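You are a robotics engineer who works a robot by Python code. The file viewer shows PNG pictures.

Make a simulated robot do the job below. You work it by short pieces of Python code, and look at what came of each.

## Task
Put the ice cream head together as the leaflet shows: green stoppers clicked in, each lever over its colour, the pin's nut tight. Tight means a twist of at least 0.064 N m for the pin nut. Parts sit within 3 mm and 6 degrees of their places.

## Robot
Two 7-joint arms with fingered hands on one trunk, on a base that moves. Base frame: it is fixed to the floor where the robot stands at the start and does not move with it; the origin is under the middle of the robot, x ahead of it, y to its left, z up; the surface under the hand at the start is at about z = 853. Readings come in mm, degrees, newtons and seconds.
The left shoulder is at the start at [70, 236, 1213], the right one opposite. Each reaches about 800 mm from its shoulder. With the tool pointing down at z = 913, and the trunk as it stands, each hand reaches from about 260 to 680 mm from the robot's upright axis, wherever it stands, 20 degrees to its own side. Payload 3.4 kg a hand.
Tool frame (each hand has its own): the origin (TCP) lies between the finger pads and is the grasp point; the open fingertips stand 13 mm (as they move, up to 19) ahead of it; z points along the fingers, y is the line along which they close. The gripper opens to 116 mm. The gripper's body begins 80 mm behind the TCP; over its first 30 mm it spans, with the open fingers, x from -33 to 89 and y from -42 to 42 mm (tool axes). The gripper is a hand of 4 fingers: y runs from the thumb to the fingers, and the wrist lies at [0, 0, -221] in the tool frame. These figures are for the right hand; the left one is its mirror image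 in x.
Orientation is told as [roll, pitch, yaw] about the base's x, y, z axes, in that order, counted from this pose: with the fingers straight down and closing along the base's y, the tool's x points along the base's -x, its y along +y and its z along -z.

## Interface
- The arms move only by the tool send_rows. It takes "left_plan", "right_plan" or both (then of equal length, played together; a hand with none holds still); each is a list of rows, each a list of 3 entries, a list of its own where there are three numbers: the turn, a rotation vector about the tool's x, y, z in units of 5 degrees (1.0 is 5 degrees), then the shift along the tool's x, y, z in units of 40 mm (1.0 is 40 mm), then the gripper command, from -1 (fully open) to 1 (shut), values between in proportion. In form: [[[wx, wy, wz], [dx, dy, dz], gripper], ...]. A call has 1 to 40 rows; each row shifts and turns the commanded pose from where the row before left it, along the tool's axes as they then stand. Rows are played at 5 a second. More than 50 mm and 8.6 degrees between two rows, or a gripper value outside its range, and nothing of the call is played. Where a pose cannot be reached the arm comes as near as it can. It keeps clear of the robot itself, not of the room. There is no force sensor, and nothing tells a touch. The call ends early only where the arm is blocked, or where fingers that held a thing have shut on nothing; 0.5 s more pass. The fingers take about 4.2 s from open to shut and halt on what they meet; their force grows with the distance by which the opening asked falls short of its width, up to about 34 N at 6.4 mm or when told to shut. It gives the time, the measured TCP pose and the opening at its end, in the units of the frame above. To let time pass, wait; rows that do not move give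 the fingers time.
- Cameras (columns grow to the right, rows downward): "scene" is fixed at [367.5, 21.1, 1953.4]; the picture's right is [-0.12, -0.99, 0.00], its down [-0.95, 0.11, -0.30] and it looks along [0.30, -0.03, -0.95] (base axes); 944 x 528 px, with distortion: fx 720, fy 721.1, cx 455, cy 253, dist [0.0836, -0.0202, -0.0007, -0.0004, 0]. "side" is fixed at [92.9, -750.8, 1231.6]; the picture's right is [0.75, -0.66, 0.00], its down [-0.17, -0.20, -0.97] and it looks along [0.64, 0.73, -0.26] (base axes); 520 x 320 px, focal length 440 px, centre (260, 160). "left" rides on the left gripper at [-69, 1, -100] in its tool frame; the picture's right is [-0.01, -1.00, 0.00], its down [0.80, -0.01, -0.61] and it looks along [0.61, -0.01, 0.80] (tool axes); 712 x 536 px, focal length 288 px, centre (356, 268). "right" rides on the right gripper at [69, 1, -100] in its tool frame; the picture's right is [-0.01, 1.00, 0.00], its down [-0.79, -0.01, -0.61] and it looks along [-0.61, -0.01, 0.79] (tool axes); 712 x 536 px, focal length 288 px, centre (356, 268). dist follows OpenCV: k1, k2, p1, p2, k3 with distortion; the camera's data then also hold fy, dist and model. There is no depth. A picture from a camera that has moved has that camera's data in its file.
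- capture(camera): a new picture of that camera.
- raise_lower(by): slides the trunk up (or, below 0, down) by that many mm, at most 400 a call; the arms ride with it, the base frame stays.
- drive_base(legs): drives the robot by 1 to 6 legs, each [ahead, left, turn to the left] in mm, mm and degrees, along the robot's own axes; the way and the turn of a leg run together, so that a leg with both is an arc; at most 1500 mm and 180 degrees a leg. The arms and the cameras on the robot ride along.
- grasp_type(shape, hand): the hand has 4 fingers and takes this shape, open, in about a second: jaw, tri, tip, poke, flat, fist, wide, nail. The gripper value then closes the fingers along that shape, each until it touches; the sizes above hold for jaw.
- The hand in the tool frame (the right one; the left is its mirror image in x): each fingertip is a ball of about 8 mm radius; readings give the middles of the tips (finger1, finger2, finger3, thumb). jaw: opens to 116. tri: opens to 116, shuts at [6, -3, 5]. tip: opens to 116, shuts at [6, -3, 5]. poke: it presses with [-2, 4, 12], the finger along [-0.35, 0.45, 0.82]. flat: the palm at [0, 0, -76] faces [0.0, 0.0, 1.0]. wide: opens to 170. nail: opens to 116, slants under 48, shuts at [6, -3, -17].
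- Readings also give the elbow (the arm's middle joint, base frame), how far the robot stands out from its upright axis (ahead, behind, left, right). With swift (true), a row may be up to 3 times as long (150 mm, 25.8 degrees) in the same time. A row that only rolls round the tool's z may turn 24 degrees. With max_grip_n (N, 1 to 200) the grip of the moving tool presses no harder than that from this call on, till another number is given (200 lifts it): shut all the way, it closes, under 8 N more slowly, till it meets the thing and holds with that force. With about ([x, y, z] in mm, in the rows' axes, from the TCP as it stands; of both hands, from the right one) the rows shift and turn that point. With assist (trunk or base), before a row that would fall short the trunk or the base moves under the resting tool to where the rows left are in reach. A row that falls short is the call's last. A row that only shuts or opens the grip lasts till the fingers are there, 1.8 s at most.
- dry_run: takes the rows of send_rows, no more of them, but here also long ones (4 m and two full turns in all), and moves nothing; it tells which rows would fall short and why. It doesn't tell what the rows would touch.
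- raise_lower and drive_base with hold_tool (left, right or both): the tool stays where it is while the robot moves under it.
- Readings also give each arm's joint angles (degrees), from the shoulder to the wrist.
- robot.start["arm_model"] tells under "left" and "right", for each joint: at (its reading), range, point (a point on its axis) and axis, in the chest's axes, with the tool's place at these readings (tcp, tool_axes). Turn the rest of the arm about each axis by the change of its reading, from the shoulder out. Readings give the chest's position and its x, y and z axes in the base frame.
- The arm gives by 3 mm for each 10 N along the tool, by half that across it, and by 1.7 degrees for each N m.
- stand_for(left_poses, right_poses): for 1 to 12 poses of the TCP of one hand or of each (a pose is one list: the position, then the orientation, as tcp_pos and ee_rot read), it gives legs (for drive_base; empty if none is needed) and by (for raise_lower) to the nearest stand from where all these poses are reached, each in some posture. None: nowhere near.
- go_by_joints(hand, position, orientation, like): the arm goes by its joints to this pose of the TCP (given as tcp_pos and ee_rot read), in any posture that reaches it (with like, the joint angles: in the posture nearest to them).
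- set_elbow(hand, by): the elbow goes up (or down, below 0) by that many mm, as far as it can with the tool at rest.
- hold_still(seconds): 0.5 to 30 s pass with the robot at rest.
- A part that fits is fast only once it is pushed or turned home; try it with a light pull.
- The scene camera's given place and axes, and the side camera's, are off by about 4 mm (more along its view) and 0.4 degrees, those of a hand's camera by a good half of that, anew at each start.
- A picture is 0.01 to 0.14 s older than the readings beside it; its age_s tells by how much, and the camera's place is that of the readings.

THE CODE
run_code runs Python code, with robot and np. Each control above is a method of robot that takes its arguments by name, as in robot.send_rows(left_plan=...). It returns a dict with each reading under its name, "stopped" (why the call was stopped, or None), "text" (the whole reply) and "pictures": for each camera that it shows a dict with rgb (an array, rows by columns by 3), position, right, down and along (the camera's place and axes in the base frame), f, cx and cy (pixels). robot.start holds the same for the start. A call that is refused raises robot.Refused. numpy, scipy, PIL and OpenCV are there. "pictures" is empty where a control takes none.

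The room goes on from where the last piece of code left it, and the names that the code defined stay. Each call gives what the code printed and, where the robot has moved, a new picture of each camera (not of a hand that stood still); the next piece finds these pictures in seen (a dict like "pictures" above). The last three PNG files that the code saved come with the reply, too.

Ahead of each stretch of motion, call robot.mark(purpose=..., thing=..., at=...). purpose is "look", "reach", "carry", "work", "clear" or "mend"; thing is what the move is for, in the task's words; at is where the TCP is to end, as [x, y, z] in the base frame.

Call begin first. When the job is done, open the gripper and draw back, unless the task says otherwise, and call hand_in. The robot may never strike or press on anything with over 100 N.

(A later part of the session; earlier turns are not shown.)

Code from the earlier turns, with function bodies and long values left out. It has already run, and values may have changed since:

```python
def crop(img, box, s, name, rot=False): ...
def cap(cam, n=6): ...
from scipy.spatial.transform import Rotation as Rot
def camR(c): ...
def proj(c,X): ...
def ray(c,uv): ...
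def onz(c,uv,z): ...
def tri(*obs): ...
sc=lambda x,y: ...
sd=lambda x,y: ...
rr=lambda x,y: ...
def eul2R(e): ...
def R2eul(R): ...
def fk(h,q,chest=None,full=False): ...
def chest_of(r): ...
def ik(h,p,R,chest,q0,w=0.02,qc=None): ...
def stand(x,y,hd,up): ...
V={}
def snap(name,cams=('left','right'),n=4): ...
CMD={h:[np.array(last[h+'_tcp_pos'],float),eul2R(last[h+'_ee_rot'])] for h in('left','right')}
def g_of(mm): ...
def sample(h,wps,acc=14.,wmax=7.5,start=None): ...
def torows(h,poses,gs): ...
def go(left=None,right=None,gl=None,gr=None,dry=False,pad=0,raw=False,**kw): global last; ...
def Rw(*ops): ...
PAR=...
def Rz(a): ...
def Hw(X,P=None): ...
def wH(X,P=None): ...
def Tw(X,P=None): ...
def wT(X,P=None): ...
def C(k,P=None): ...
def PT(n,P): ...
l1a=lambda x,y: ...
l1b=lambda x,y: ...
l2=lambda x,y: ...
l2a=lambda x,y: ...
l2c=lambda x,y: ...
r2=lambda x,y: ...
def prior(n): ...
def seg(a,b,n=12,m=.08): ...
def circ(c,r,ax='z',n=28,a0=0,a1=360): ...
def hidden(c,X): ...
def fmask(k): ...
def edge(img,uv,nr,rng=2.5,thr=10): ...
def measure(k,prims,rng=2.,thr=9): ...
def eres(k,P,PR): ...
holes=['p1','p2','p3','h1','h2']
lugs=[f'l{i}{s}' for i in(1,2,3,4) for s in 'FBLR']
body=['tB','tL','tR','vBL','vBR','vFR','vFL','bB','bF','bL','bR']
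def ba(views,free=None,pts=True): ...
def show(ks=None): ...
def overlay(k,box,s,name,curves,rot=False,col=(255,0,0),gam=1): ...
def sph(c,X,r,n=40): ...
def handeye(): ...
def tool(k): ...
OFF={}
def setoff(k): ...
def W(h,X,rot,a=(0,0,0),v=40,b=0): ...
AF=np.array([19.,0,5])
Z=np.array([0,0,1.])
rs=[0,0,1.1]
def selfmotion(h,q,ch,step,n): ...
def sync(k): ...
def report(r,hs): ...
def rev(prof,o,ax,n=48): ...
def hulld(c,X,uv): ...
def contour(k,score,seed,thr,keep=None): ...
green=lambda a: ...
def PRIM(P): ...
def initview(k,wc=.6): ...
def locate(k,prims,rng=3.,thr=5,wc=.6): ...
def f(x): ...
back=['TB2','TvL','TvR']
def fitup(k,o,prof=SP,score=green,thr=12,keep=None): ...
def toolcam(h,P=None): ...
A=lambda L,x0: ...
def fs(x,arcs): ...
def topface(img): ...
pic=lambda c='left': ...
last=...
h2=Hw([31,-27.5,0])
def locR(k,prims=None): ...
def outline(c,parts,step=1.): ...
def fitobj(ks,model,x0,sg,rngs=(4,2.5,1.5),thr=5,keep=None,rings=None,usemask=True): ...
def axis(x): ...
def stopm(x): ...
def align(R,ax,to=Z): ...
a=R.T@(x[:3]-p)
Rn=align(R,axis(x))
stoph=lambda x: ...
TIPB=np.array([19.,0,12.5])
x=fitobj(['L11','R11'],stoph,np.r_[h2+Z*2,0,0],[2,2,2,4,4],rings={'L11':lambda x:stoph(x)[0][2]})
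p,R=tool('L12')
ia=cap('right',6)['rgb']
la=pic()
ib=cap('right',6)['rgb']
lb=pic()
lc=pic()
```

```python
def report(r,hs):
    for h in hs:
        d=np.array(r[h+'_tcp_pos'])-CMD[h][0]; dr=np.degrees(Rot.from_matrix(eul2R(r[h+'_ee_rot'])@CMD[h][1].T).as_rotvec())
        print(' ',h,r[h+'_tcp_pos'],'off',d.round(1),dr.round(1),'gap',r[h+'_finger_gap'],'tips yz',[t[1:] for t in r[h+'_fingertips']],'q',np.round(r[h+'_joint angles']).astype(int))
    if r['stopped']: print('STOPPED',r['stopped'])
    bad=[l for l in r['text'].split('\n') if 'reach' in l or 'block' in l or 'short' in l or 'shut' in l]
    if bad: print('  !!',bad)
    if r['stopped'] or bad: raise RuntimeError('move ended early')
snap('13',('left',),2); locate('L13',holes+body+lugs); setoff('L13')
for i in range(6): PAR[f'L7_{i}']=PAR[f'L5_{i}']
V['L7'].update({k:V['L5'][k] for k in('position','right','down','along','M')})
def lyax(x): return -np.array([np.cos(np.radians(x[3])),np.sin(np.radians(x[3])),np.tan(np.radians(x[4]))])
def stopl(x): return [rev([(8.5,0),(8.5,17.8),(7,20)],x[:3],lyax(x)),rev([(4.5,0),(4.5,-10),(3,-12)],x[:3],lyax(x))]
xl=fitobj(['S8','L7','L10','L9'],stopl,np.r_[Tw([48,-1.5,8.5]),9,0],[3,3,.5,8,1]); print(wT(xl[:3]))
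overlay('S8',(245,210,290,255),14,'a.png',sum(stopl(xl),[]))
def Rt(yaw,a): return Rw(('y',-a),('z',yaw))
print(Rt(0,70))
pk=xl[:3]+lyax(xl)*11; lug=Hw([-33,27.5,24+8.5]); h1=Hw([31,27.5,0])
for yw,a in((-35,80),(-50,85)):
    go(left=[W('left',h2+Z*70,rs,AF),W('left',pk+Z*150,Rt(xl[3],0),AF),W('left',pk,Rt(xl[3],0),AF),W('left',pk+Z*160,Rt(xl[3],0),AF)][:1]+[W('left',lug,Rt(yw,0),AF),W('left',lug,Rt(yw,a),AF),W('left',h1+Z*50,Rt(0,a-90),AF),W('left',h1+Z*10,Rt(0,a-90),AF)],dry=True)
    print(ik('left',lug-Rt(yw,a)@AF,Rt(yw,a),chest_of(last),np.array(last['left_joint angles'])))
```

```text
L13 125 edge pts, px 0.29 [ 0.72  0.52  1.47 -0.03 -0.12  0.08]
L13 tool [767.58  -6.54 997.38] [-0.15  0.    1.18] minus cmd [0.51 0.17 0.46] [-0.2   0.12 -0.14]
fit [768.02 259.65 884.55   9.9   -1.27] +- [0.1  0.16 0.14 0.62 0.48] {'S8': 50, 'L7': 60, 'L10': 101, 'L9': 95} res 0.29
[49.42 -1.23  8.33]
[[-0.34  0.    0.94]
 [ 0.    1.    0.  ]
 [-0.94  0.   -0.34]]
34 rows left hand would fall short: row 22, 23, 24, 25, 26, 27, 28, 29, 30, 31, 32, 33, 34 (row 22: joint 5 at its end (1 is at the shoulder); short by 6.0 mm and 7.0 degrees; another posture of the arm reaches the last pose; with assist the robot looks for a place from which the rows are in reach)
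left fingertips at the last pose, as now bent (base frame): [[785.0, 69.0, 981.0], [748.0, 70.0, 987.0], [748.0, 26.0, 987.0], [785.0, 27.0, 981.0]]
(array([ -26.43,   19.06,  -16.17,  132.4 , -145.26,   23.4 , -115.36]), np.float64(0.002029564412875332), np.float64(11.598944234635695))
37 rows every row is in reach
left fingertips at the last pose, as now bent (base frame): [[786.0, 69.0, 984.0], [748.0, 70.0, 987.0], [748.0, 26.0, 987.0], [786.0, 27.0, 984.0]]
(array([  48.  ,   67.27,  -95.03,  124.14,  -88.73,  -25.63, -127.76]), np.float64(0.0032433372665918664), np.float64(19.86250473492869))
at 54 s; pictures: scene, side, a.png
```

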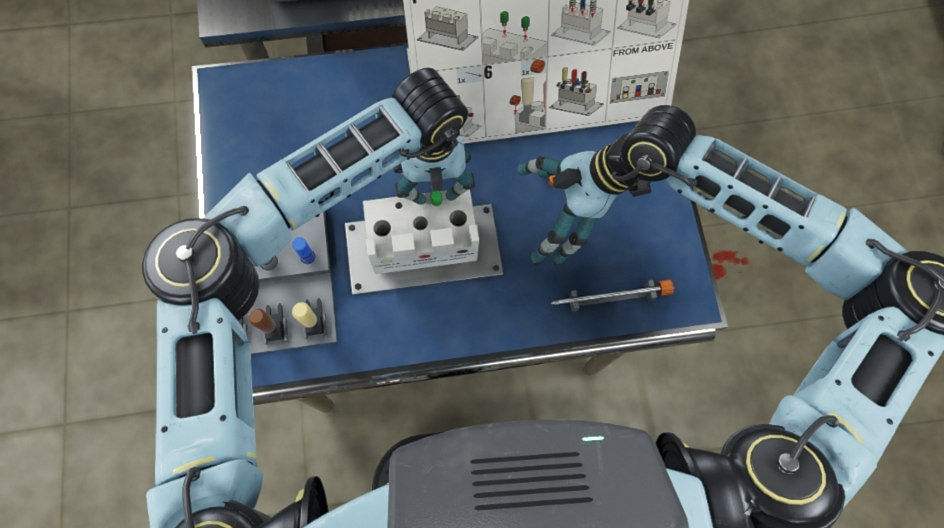

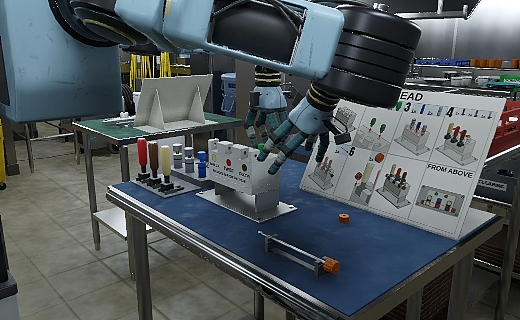

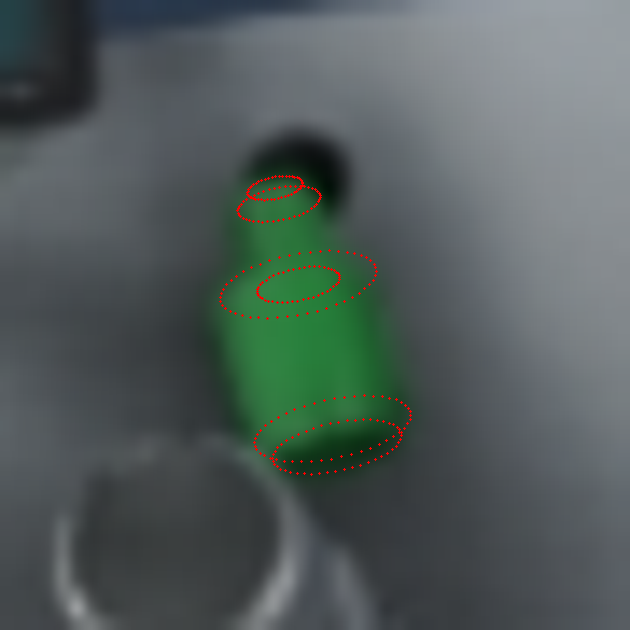

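```python
pk=xl[:3]+lyax(xl)*10; pk[2]=PAR['tz']+9.6; Rp=Rt(xl[3],0)
OFF['left']=(np.array([1.1,-.1,.4]),np.eye(3))
robot.mark(purpose="mend", thing="fallen green stopper", at=W('left',pk,Rp,AF)[0].tolist())
wp=[W('left',h2+Z*62,rs,AF,25,25),W('left',pk+Z*150+[8,0,0],Rp,AF,40,70),W('left',pk+Z*25,Rp,AF,40,10),W('left',pk,Rp,AF,8)]
go(left=wp,gl=28,dry=True); go(left=wp,gl=28,pad=1)
snap('14',('left','scene'),2); locate('L14',back+['bL','bB','TR','TL','vBL'],wc=.7); setoff('L14'); p,R=tool('L14')
x=fitobj(['L14'],stopl,xl,[2,2,.05,4,.3]); print('axis point in tool',R.T@(x[:3]+lyax(x)*10-p),'pinch',wT(p+R@AF))
overlay('L14',(290,200,430,320),8,'a.png',sum(stopl(x),[]))
```

```text
18 rows every row is in reach
left fingertips at the last pose, as now bent (base frame): [[791.0, 286.0, 885.0], [753.0, 280.0, 885.0], [761.0, 237.0, 885.0], [798.0, 244.0, 885.0]]
19 rows, clock 58.3
  left [776.8, 261.3, 890.0] off [ 1.   0.  -0.4] [-0.2 -0.  -0.2] gap 27.9 tips yz [[21.7, 5.1], [21.9, 5.0], [-22.0, 5.1], [-21.6, 4.0]] q [  70   46  -91   78 -100   72  -47]
L14 82 edge pts, px 0.15 [ 0.19  0.61  0.97  0.04 -0.03 -0.07]
L14 tool [775.97 260.83 890.86] [-0.29  0.03  9.75] minus cmd [ 0.19 -0.46  0.44] [-0.29 -0.02 -0.15]
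fit [767.62 260.42 884.54  11.54  -1.21] +- [0.08 0.05 0.05 0.28 0.25] {'L14': 165} res 0.2
axis point in tool [18.29  0.73  6.11] pinch [38.61 -3.09  9.65]
at 58 s; pictures: scene, left, side, a.png
```

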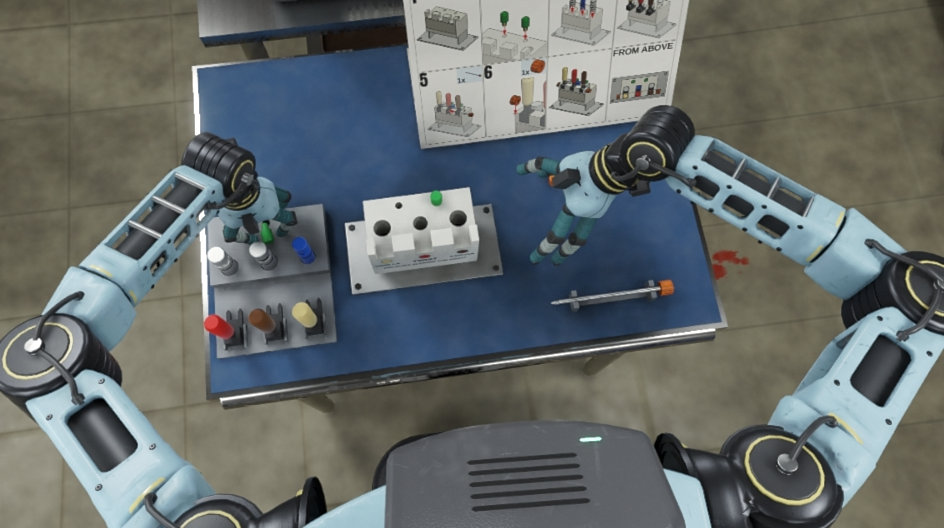

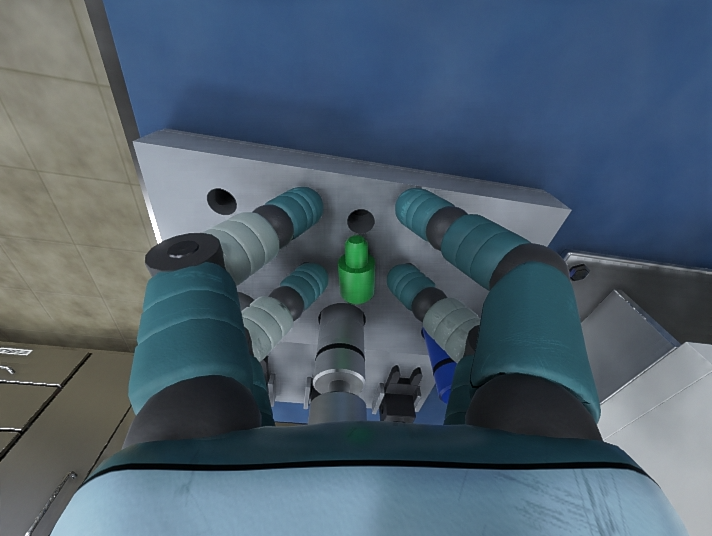

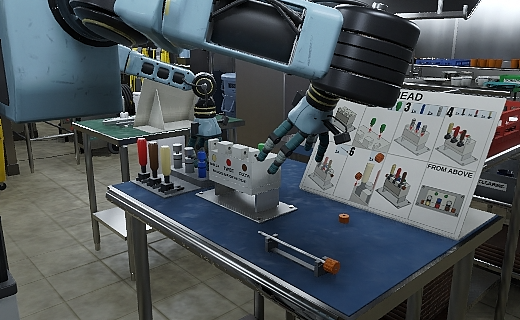

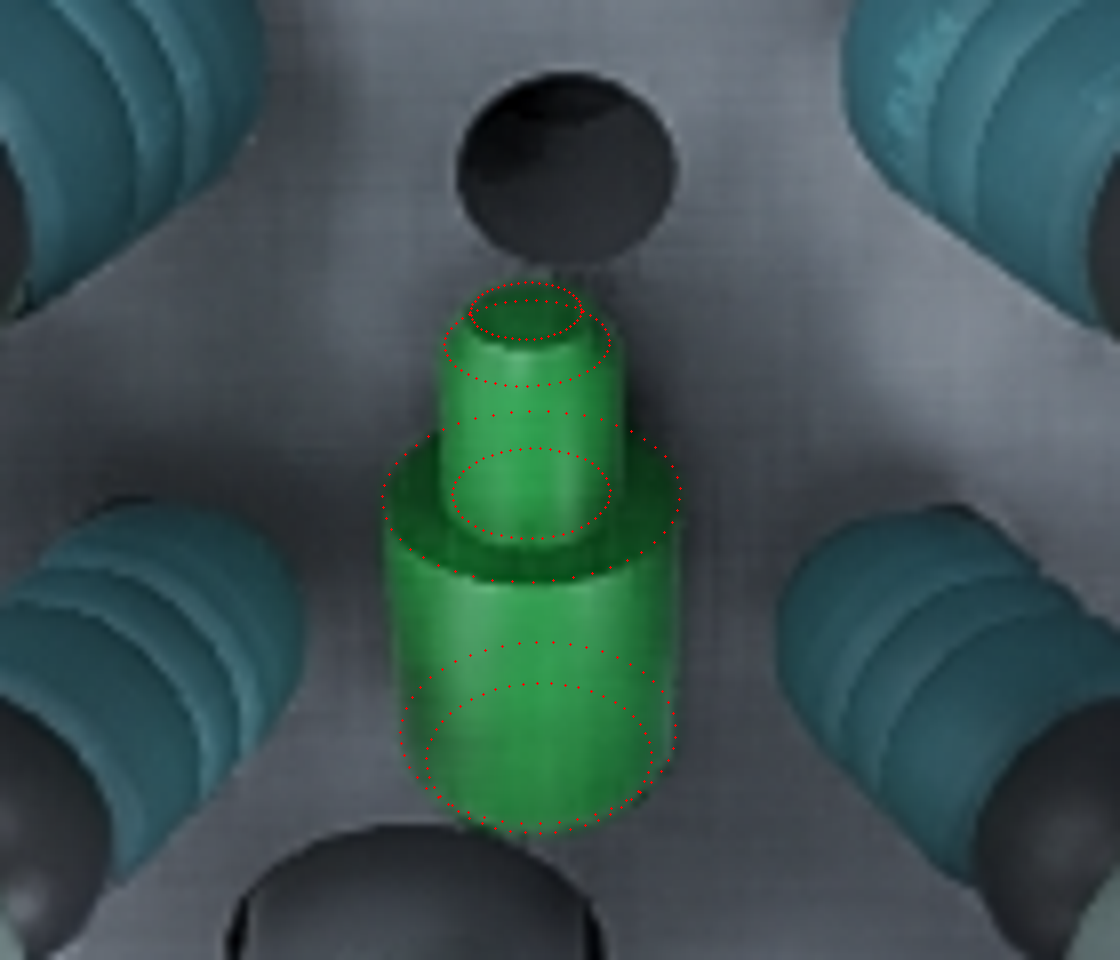

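```python
go(left=[(CMD['left'][0]+[0.3,.4,-1.1],None,5)],gl=0,max_grip_n=4,pad=5); la=pic()
go(left=[(CMD['left'][0]+[2,0,14],None,7)])
snap('15',('left','scene'),2); locate('L15',back+['bL','bB','TR','TL','vBL'],wc=.7); setoff('L15'); p1,R1=tool('L15')
x1=fitobj(['L15','S15'],stopl,np.r_[x[:3]+p1-p+Z,x[3:]],[2,2,2,4,4]); print('axis point in tool',R1.T@(x1[:3]+lyax(x1)*10-p1))
overlay('L15',(290,200,430,320),8,'a.png',sum(stopl(x1),[]))
```

```text
6 rows, clock 60.1
  left [776.5, 262.3, 889.3] off [ 0.4  0.6 -0. ] [-0.2 -0.  -0.2] gap 6.2 tips yz [[6.0, 4.3], [13.5, 4.2], [-15.1, 3.4], [-6.6, 4.0]] q [  70   46  -91   77 -100   72  -48]
3 rows, clock 61.4
  left [778.2, 261.5, 903.0] off [ 0.1 -0.2 -0.3] [-0.2 -0.   0. ] gap 6.2 tips yz [[6.0, 4.3], [13.5, 4.2], [-15.5, 5.7], [-6.6, 4.0]] q [  71   47  -90   78 -100   74  -48]
L15 90 edge pts, px 0.17 [ 0.68  0.61  1.11  0.07 -0.12  0.02]
L15 tool [779.22 261.25 903.63] [-0.34  0.    9.77] minus cmd [ 1.14 -0.45  0.31] [-0.33 -0.05 -0.12]
fit [769.87 259.28 897.63   9.83  -1.34] +- [0.19 0.07 0.29 0.38 0.62] {'L15': 113, 'S15': 29} res 0.16
axis point in tool [19.55 -0.33  5.77]
at 61 s; pictures: scene, left, side, a.png
```

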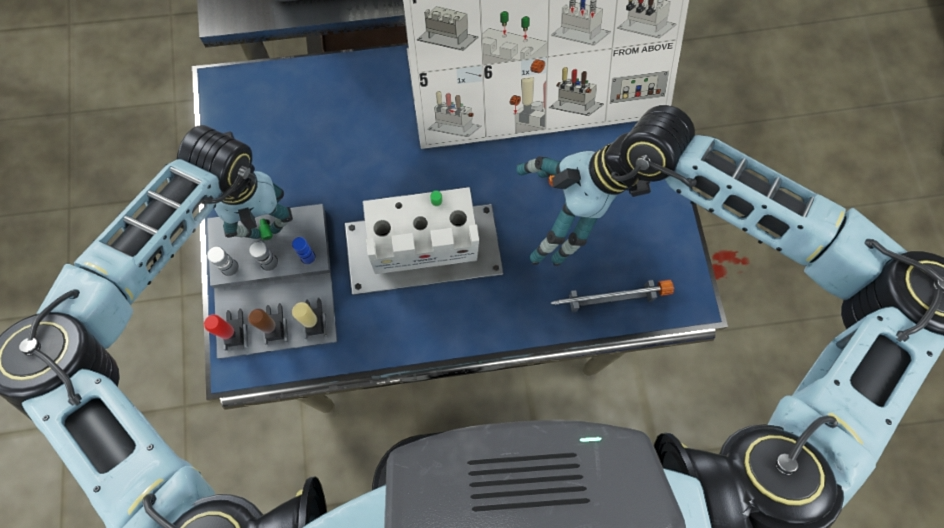

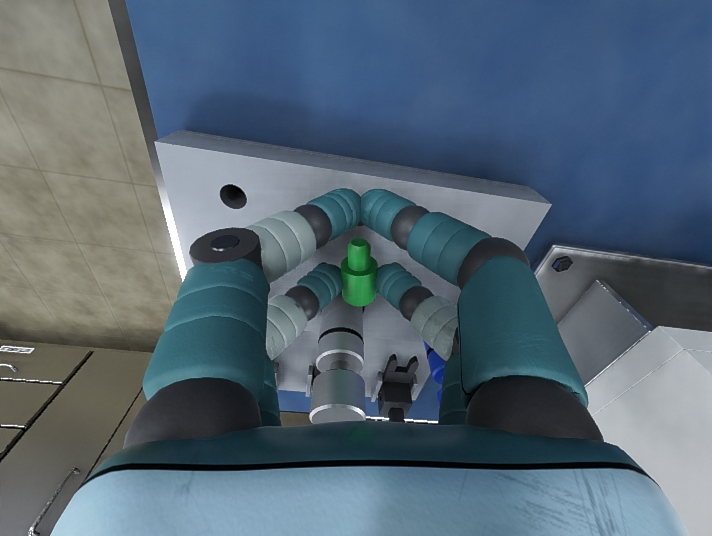

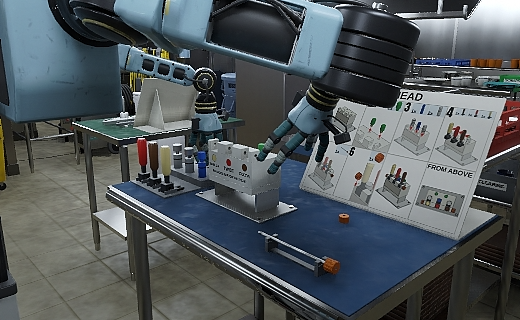

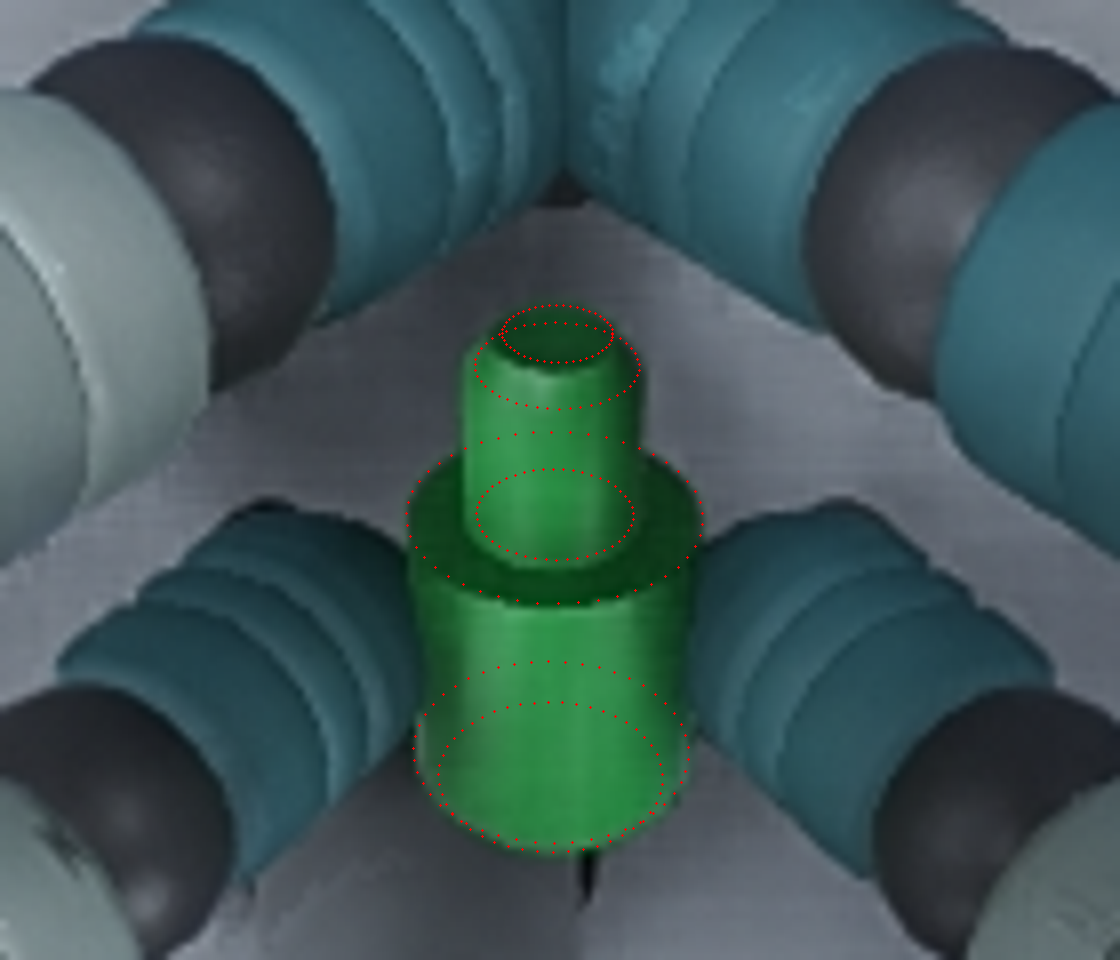

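```python
AL=np.array([19.3,-.3,5.7]); Rl=Rt(-60,0)
robot.mark(purpose="mend", thing="fallen green stopper", at=W('left',lug,Rl,AL)[0].tolist())
wp=[W('left',pk+Z*75+[4,0,0],Rp,AL,30,25),W('left',pk+Z*160+[-15,-70,0],Rt(-15,0),AL,35,50),W('left',lug+Z*30,Rl,AL,35,18),W('left',lug+Z*3,Rl,AL,10)]
go(left=wp,dry=True); go(left=wp)
snap('16',('left','right','scene'),2); locate('L16',holes+body+lugs+['pinR','pin3'],wc=.5); setoff('L16'); locR('R16'); p,R=tool('L16')
def stopl(x): return [rev([(8.5,0),(8.5,17.8),(7,20)],x[:3],lyax(x)),rev([(5,0),(5,-10.5),(3.7,-12)],x[:3],lyax(x))]
x=fitobj(['L16','R16'],stopl,np.r_[p+R@(AL-[10,0,0]),-60,-1.3],[2,2,2,3,3]); cpt=x[:3]+lyax(x)*10; print('in tool',R.T@(cpt-p),'in head',wH(cpt))
overlay('L16',(290,200,430,320),7,'a.png',sum(stopl(x),[])); overlay('R16',(330,285,420,365),10,'b.png',sum(stopl(x),[]),True)
```

```text
17 rows every row is in reach
left fingertips at the last pose, as now bent (base frame): [[708.0, 18.0, 1015.0], [696.0, 55.0, 1015.0], [671.0, 40.0, 1014.0], [697.0, 11.0, 1015.0]]
17 rows, clock 65.4
  left [693.3, 31.1, 1018.7] off [ 0.2  0.3 -0.1] [ 0.1 -0.  -0.1] gap 6.2 tips yz [[6.0, 4.3], [13.5, 4.2], [-15.5, 5.7], [-6.6, 4.0]] q [ 83  26 -89  99 -97  89 -77]
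L16 167 edge pts, px 0.71 [-0.25  1.02  0.74  0.05  0.04  0.04]
L16 tool [ 694.12   30.64 1019.04] [  0.01   0.48 -60.03] minus cmd [ 1.03 -0.13  0.25] [ 0.09  0.17 -0.16]
R16 211 edge pts, px 0.42 [0.26 1.08 0.54 0.03 0.07 0.03]
fit [ 689.17   38.64 1013.89  -59.27    0.14] +- [0.12 0.18 0.3  0.34 0.69] {'L16': 102, 'R16': 11} res 0.14
in tool [19.37 -0.43  5.34] in head [-33.25  27.86  35.97]
at 65 s; pictures: scene, left, side, a.png, b.png
```

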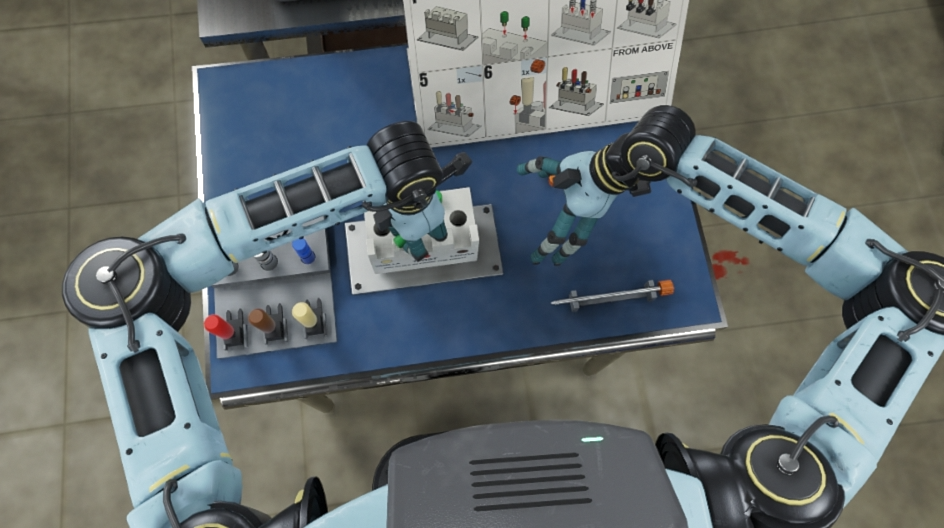

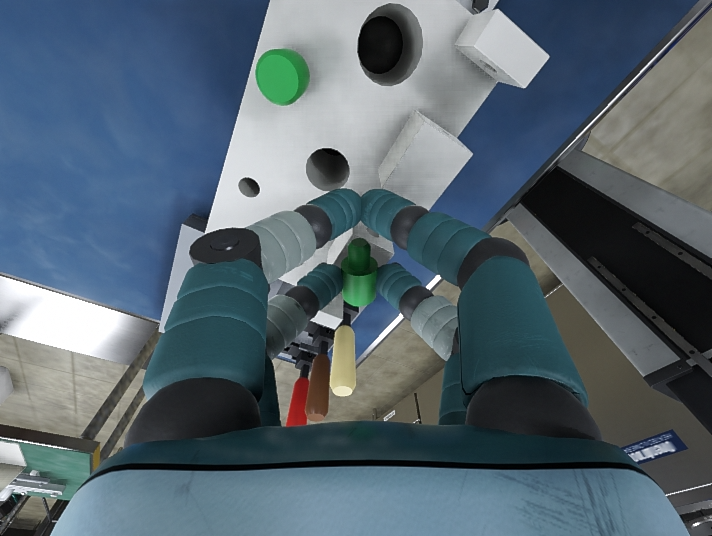

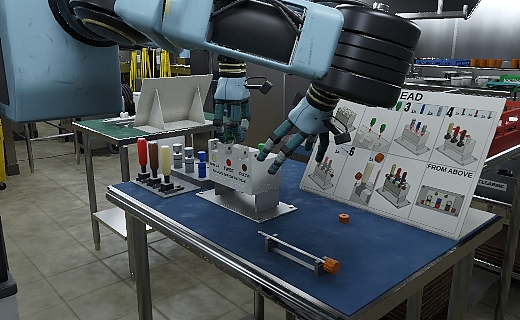

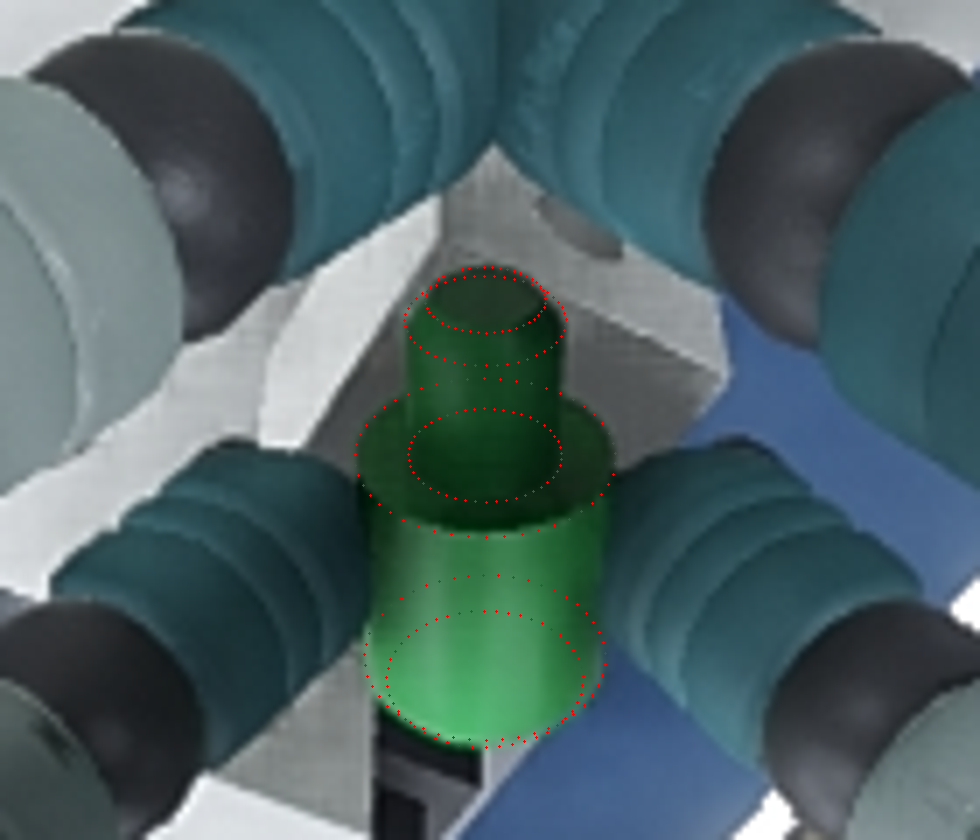

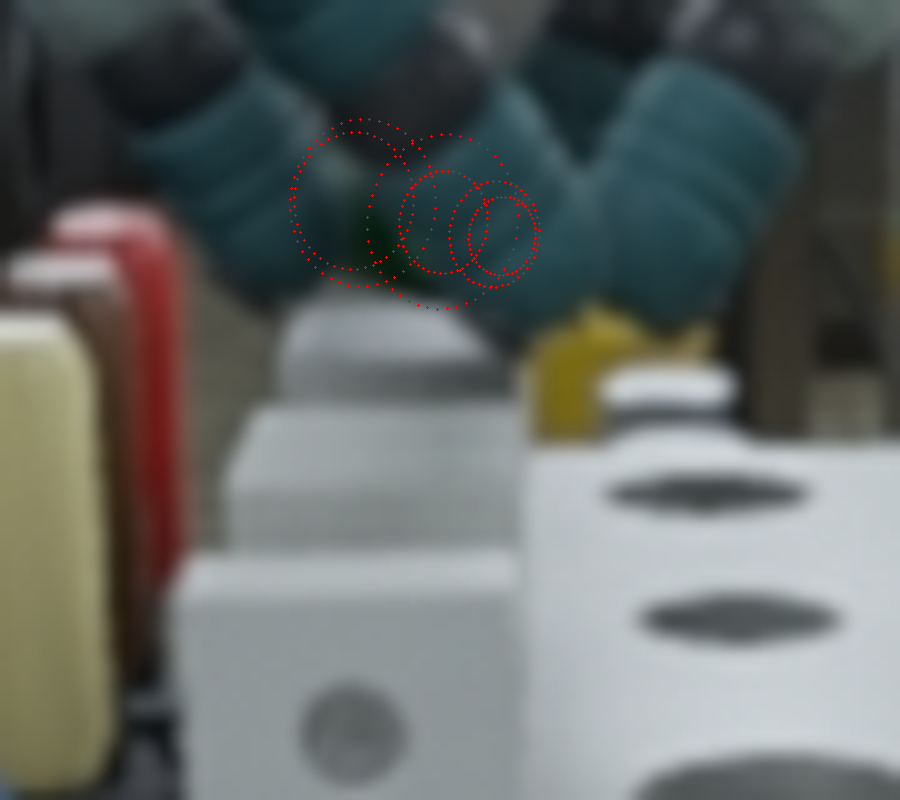

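```python
c0=cpt.copy(); c0[2]=PAR['hz']+23.9+8.4; a0=R.T@(cpt-p)
def arc(h,X0,X1,Ra,Rb,a,n,ease=True):
    rv=Rot.from_matrix(Rb@Ra.T).as_rotvec(); out=[]
    for i in range(1,n+1):
        u=i/n; u=(u-.6*np.sin(2*np.pi*u)/(2*np.pi)) if ease else u
        w=W(h,X0+(X1-X0)*u,Rot.from_rotvec(rv*u).as_matrix()@Ra,a); out.append((w[0],w[1],0))
    return out
go(left=[W('left',c0,Rl,a0,2)])
go(gl=22.5)
la=pic()
c1=c0+Rl@(AF-a0); c2=c0+lyax(x)*1.5
ps=arc('left',c1,c2,Rl,Rt(-60,80),AF,17)
go(left=ps,raw=True,dry=True)
crop(la,(290,200,430,320),6,'a.png')
```

```text
2 rows, clock 66.6
  left [693.4, 30.2, 1017.6] off [ 0.3 -0.6  2.3] [-0.1  0.1 -0.1] gap 6.2 tips yz [[6.0, 4.3], [13.5, 4.2], [-15.5, 5.7], [-6.6, 4.0]] q [ 83  27 -89 100 -97  88 -77]
1 rows, clock 67.6
  left [693.7, 30.6, 1017.2] off [ 0.6 -0.2  1.9] [-0.1  0.1 -0.1] gap 23.7 tips yz [[19.0, 5.1], [19.5, 4.6], [-19.7, 5.1], [-19.9, 3.2]] q [ 83  27 -90 100 -97  88 -77]
17 rows every row is in reach
left fingertips at the last pose, as now bent (base frame): [[702.0, 53.0, 1048.0], [699.0, 59.0, 1010.0], [666.0, 40.0, 1010.0], [668.0, 35.0, 1048.0]]
at 68 s; pictures: scene, left, side, a.png
```

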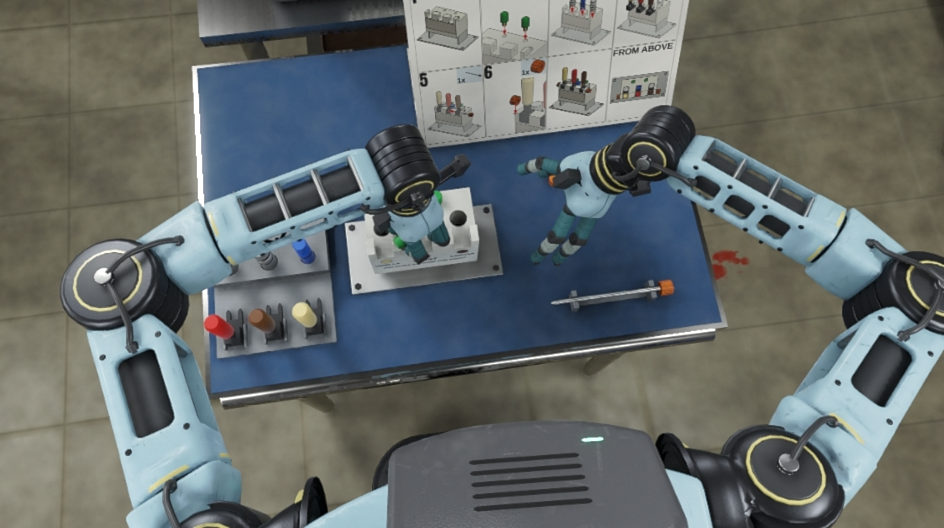

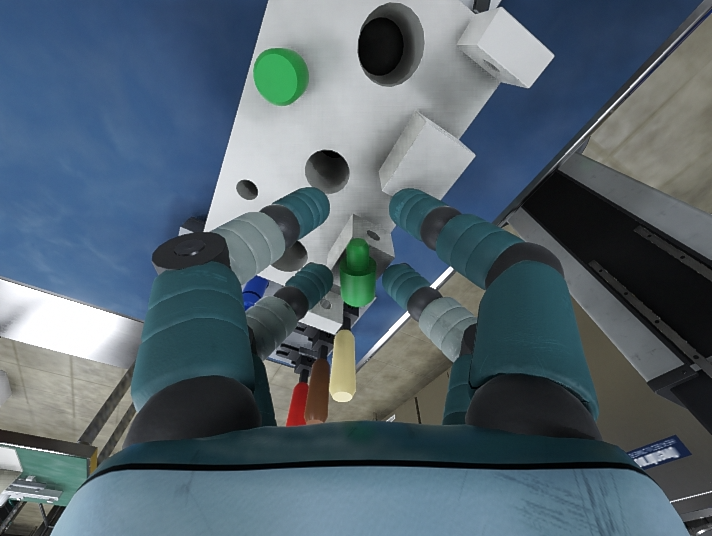

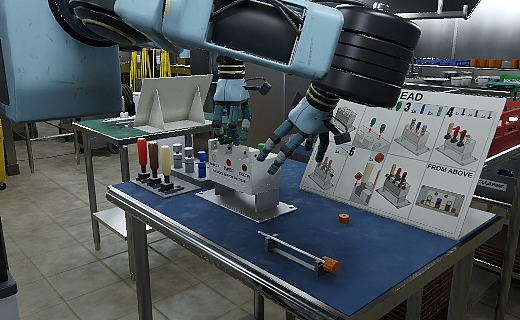

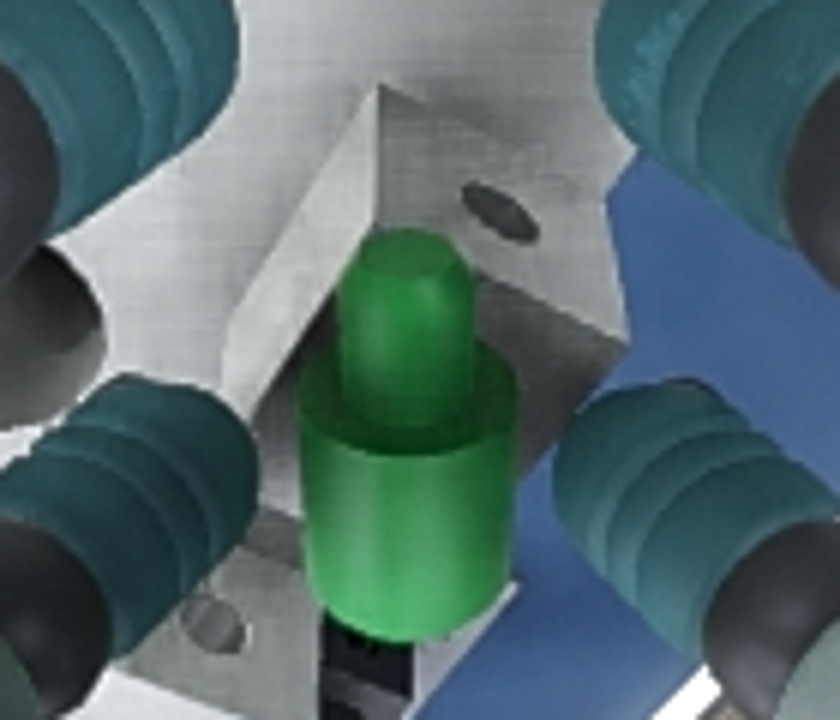

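```python
ps=arc('left',c1+Z*1.5,c2+Z*.3,Rl,Rt(-60,80),AF,17)
go(left=ps,raw=True)
snap('17',('left','right','scene'),3); locate('L17',holes+body+lugs+['pin1','pin2','pin3'],wc=.3); setoff('L17'); locR('R17'); p,R=tool('L17')
x=fitobj(['L17','R17'],stopl,np.r_[x[:2],c0[2],x[3],0],[2,2,.3,3,1]); cpt=x[:3]+lyax(x)*11.5; print('in tool',R.T@(cpt-p),'in head',wH(cpt),'pinch',wH(p+R@AF))
overlay('L17',(290,200,430,320),7,'a.png',sum(stopl(x),[])); overlay('R17',(330,285,420,365),10,'b.png',sum(stopl(x),[])+[sph(C('R17'),p+R@[19,b*19.5,5],8) for b in(1,-1)],True)
```

```text
17 rows, clock 71.6
  left [682.4, 51.9, 1030.4] off [0.9 1.8 0.6] [0.2 0.1 0. ] gap 22.6 tips yz [[19.5, 4.6], [19.5, 4.6], [-19.7, 5.1], [-18.8, 5.0]] q [  44   70  -84  122 -130  -12  -85]
L17 161 edge pts, px 0.3 [-0.5   0.78  0.84  0.03 -0.04 -0.02]
L17 tool [ 682.55   51.16 1029.84] [  0.4  -79.88 -60.28] minus cmd [1.1  1.09 0.02] [ 0.22  0.17 -0.04]
R17 213 edge pts, px 0.43 [-0.02  1.61  0.8   0.1   0.02  0.05]
fit [ 689.2    39.74 1010.4   -59.23   -1.17] +- [0.08 0.13 0.14 0.29 0.48] {'L17': 158, 'R17': 29} res 0.2
in tool [18.61 -0.14  5.06] in head [-33.96  30.25  32.73] pinch [-33.9   30.43  32.36]
at 72 s; pictures: scene, left, side, a.png, b.png
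```

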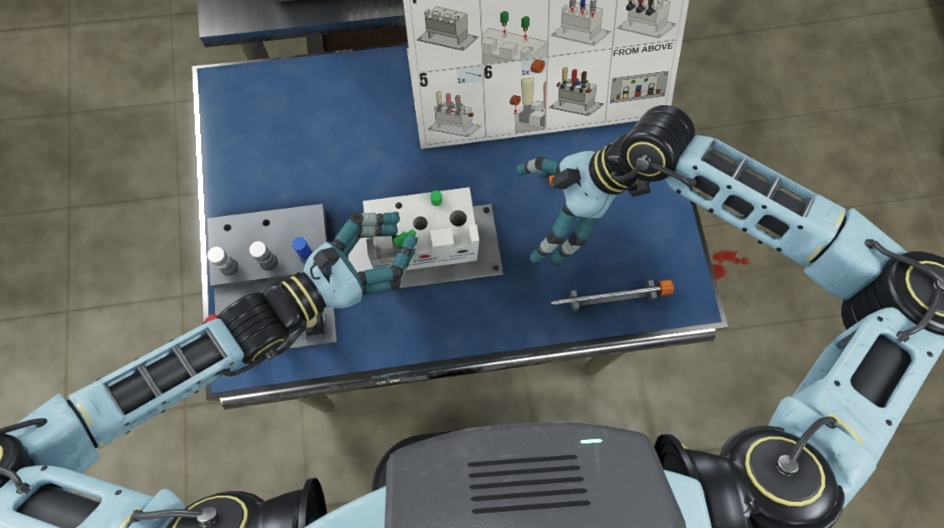

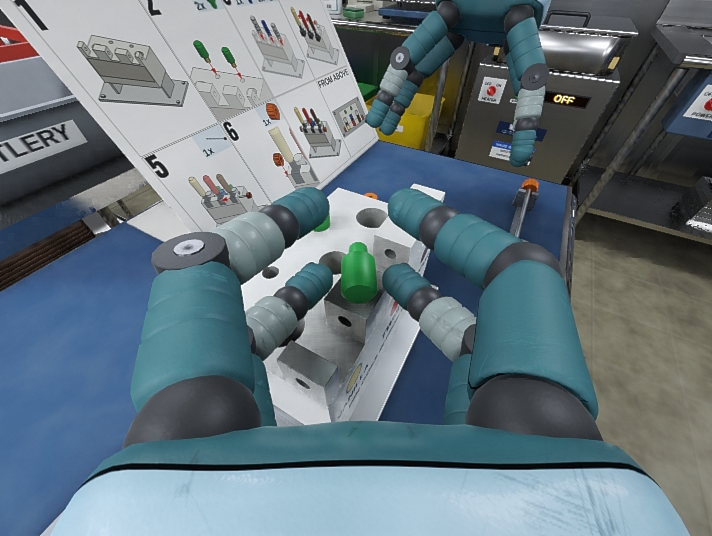

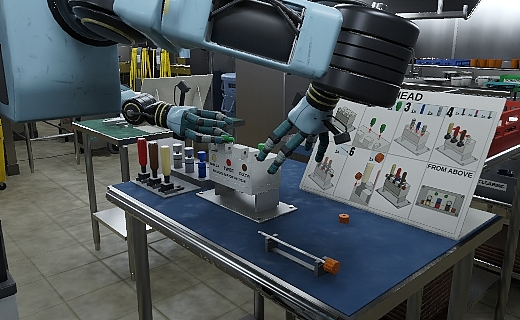

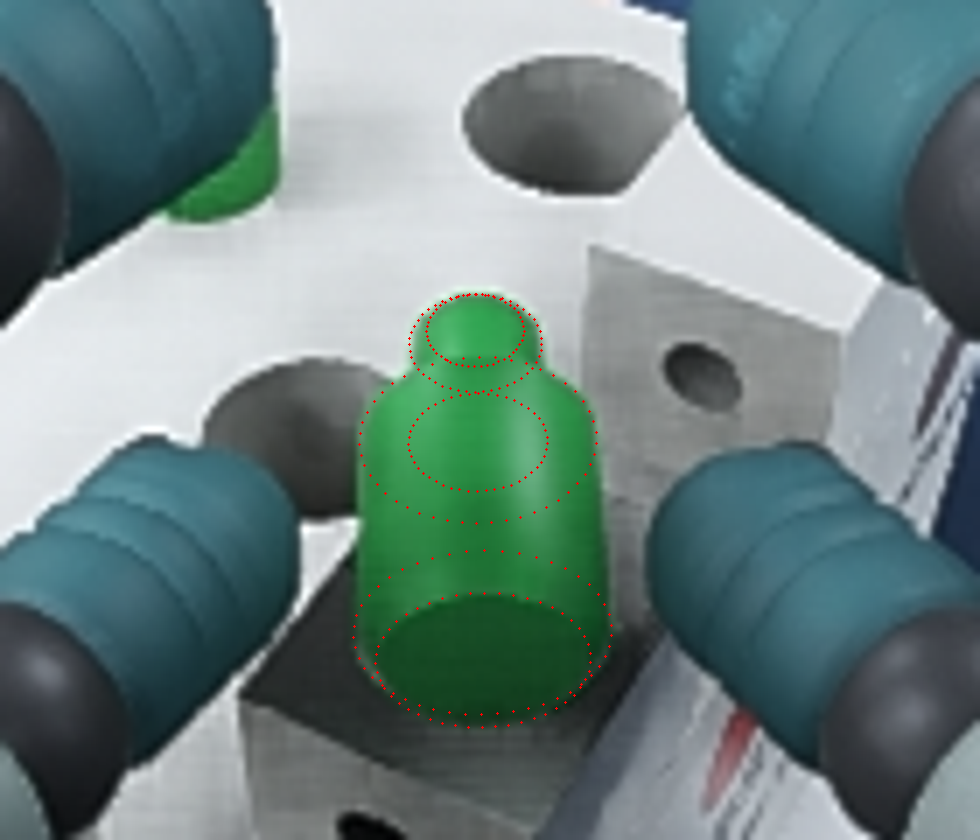

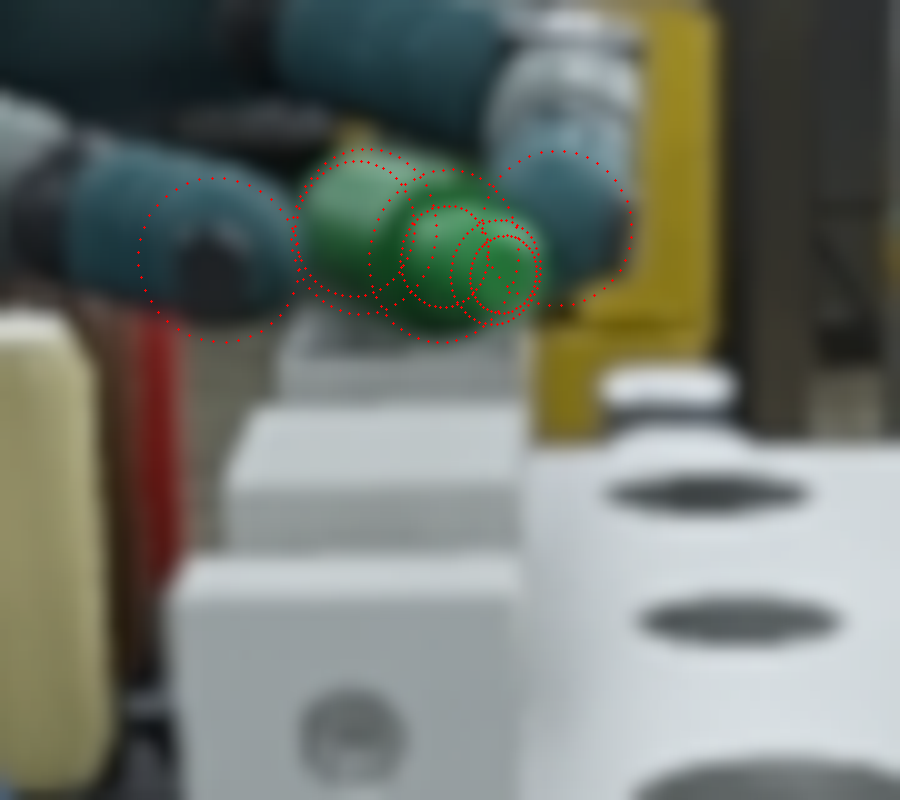

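```python
go(gl=0,max_grip_n=4)
a=R.T@(x[:3]-p); Ri=Rt(1,-10)
robot.mark(purpose="carry", thing="green stopper", at=W('left',h1,Ri,a)[0].tolist())
wp=[W('left',cpt+Z*18,Rt(-60,76),AF,10,10),W('left',Hw([5,28,58]),Rt(-35,35),AF,30,30),W('left',h1+Z*26,Ri,a,30,3),W('left',h1+Z*19,Ri,a,8)]
go(left=wp,dry=True); go(left=wp)
snap('18',('left','right'),3); locate('L18',holes+body+lugs,wc=.3); setoff('L18'); locR('R18'); p,R=tool('L18')
def stopu(x): return [rev([(8.5,0),(8.5,17.8),(7,20)],x[:3],axis(x)),rev([(4.9,0),(4.9,-10.5),(3.6,-12)],x[:3],axis(x))]
x=fitobj(['L18','R18'],stopu,np.r_[p+R@a,0,0],[2,2,2,4,4],rings={'L18':lambda x:stopu(x)[0][2]})
print('head base',wH(x[:3]),'tip',wH(x[:3]-axis(x)*12),'in tool',R.T@(x[:3]-p),a)
overlay('L18',(310,215,400,315),9,'a.png',sum(stopu(x),[])+[PRIM(PAR)['h1']]); overlay('R18',(285,290,355,360),12,'b.png',sum(stopu(x),[])+[PRIM(PAR)['h1'],PRIM(PAR)['p2']],True)
```

```text
1 rows, clock 74.0
  left [681.9, 51.5, 1030.6] off [0.4 1.4 0.8] [0.2 0.1 0. ] gap 2.5 tips yz [[6.4, 5.7], [14.5, 5.4], [-14.8, 5.9], [-5.6, 3.3]] q [  44   70  -83  122 -130  -12  -85]
19 rows every row is in reach
left fingertips at the last pose, as now bent (base frame): [[785.0, 55.0, 1002.0], [747.0, 62.0, 1009.0], [748.0, 33.0, 1009.0], [785.0, 42.0, 1003.0]]
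19 rows, clock 79.0
  left [767.6, 47.9, 1010.8] off [1.  0.7 0.7] [ 0.2 -0.  -0. ] gap 3.5 tips yz [[6.9, 4.1], [14.5, 5.4], [-14.8, 5.9], [-5.6, 3.3]] q [  71   14  -69   67 -106  103  -39]
L18 122 edge pts, px 0.36 [ 0.33  1.3   0.07 -0.1  -0.02  0.04]
L18 tool [ 767.02   47.22 1010.99] [-0.11  9.71  1.03] minus cmd [ 0.39 -0.02  0.85] [ 0.12 -0.12  0.01]
R18 211 edge pts, px 0.32 [-0.36  0.03  1.39  0.05  0.1   0.04]
fit [747.53  47.08 996.05   0.36  -1.05] +- [0.2  0.06 0.19 0.38 0.29] {'L18': 107, 'R18': 25} res 0.17
head base [30.2  26.61 18.15] tip [30.13 26.83  6.15] in tool [16.69  0.24 18.01] [16.82 -0.01 16.42]
at 79 s; pictures: scene, left, side, a.png, b.png
```

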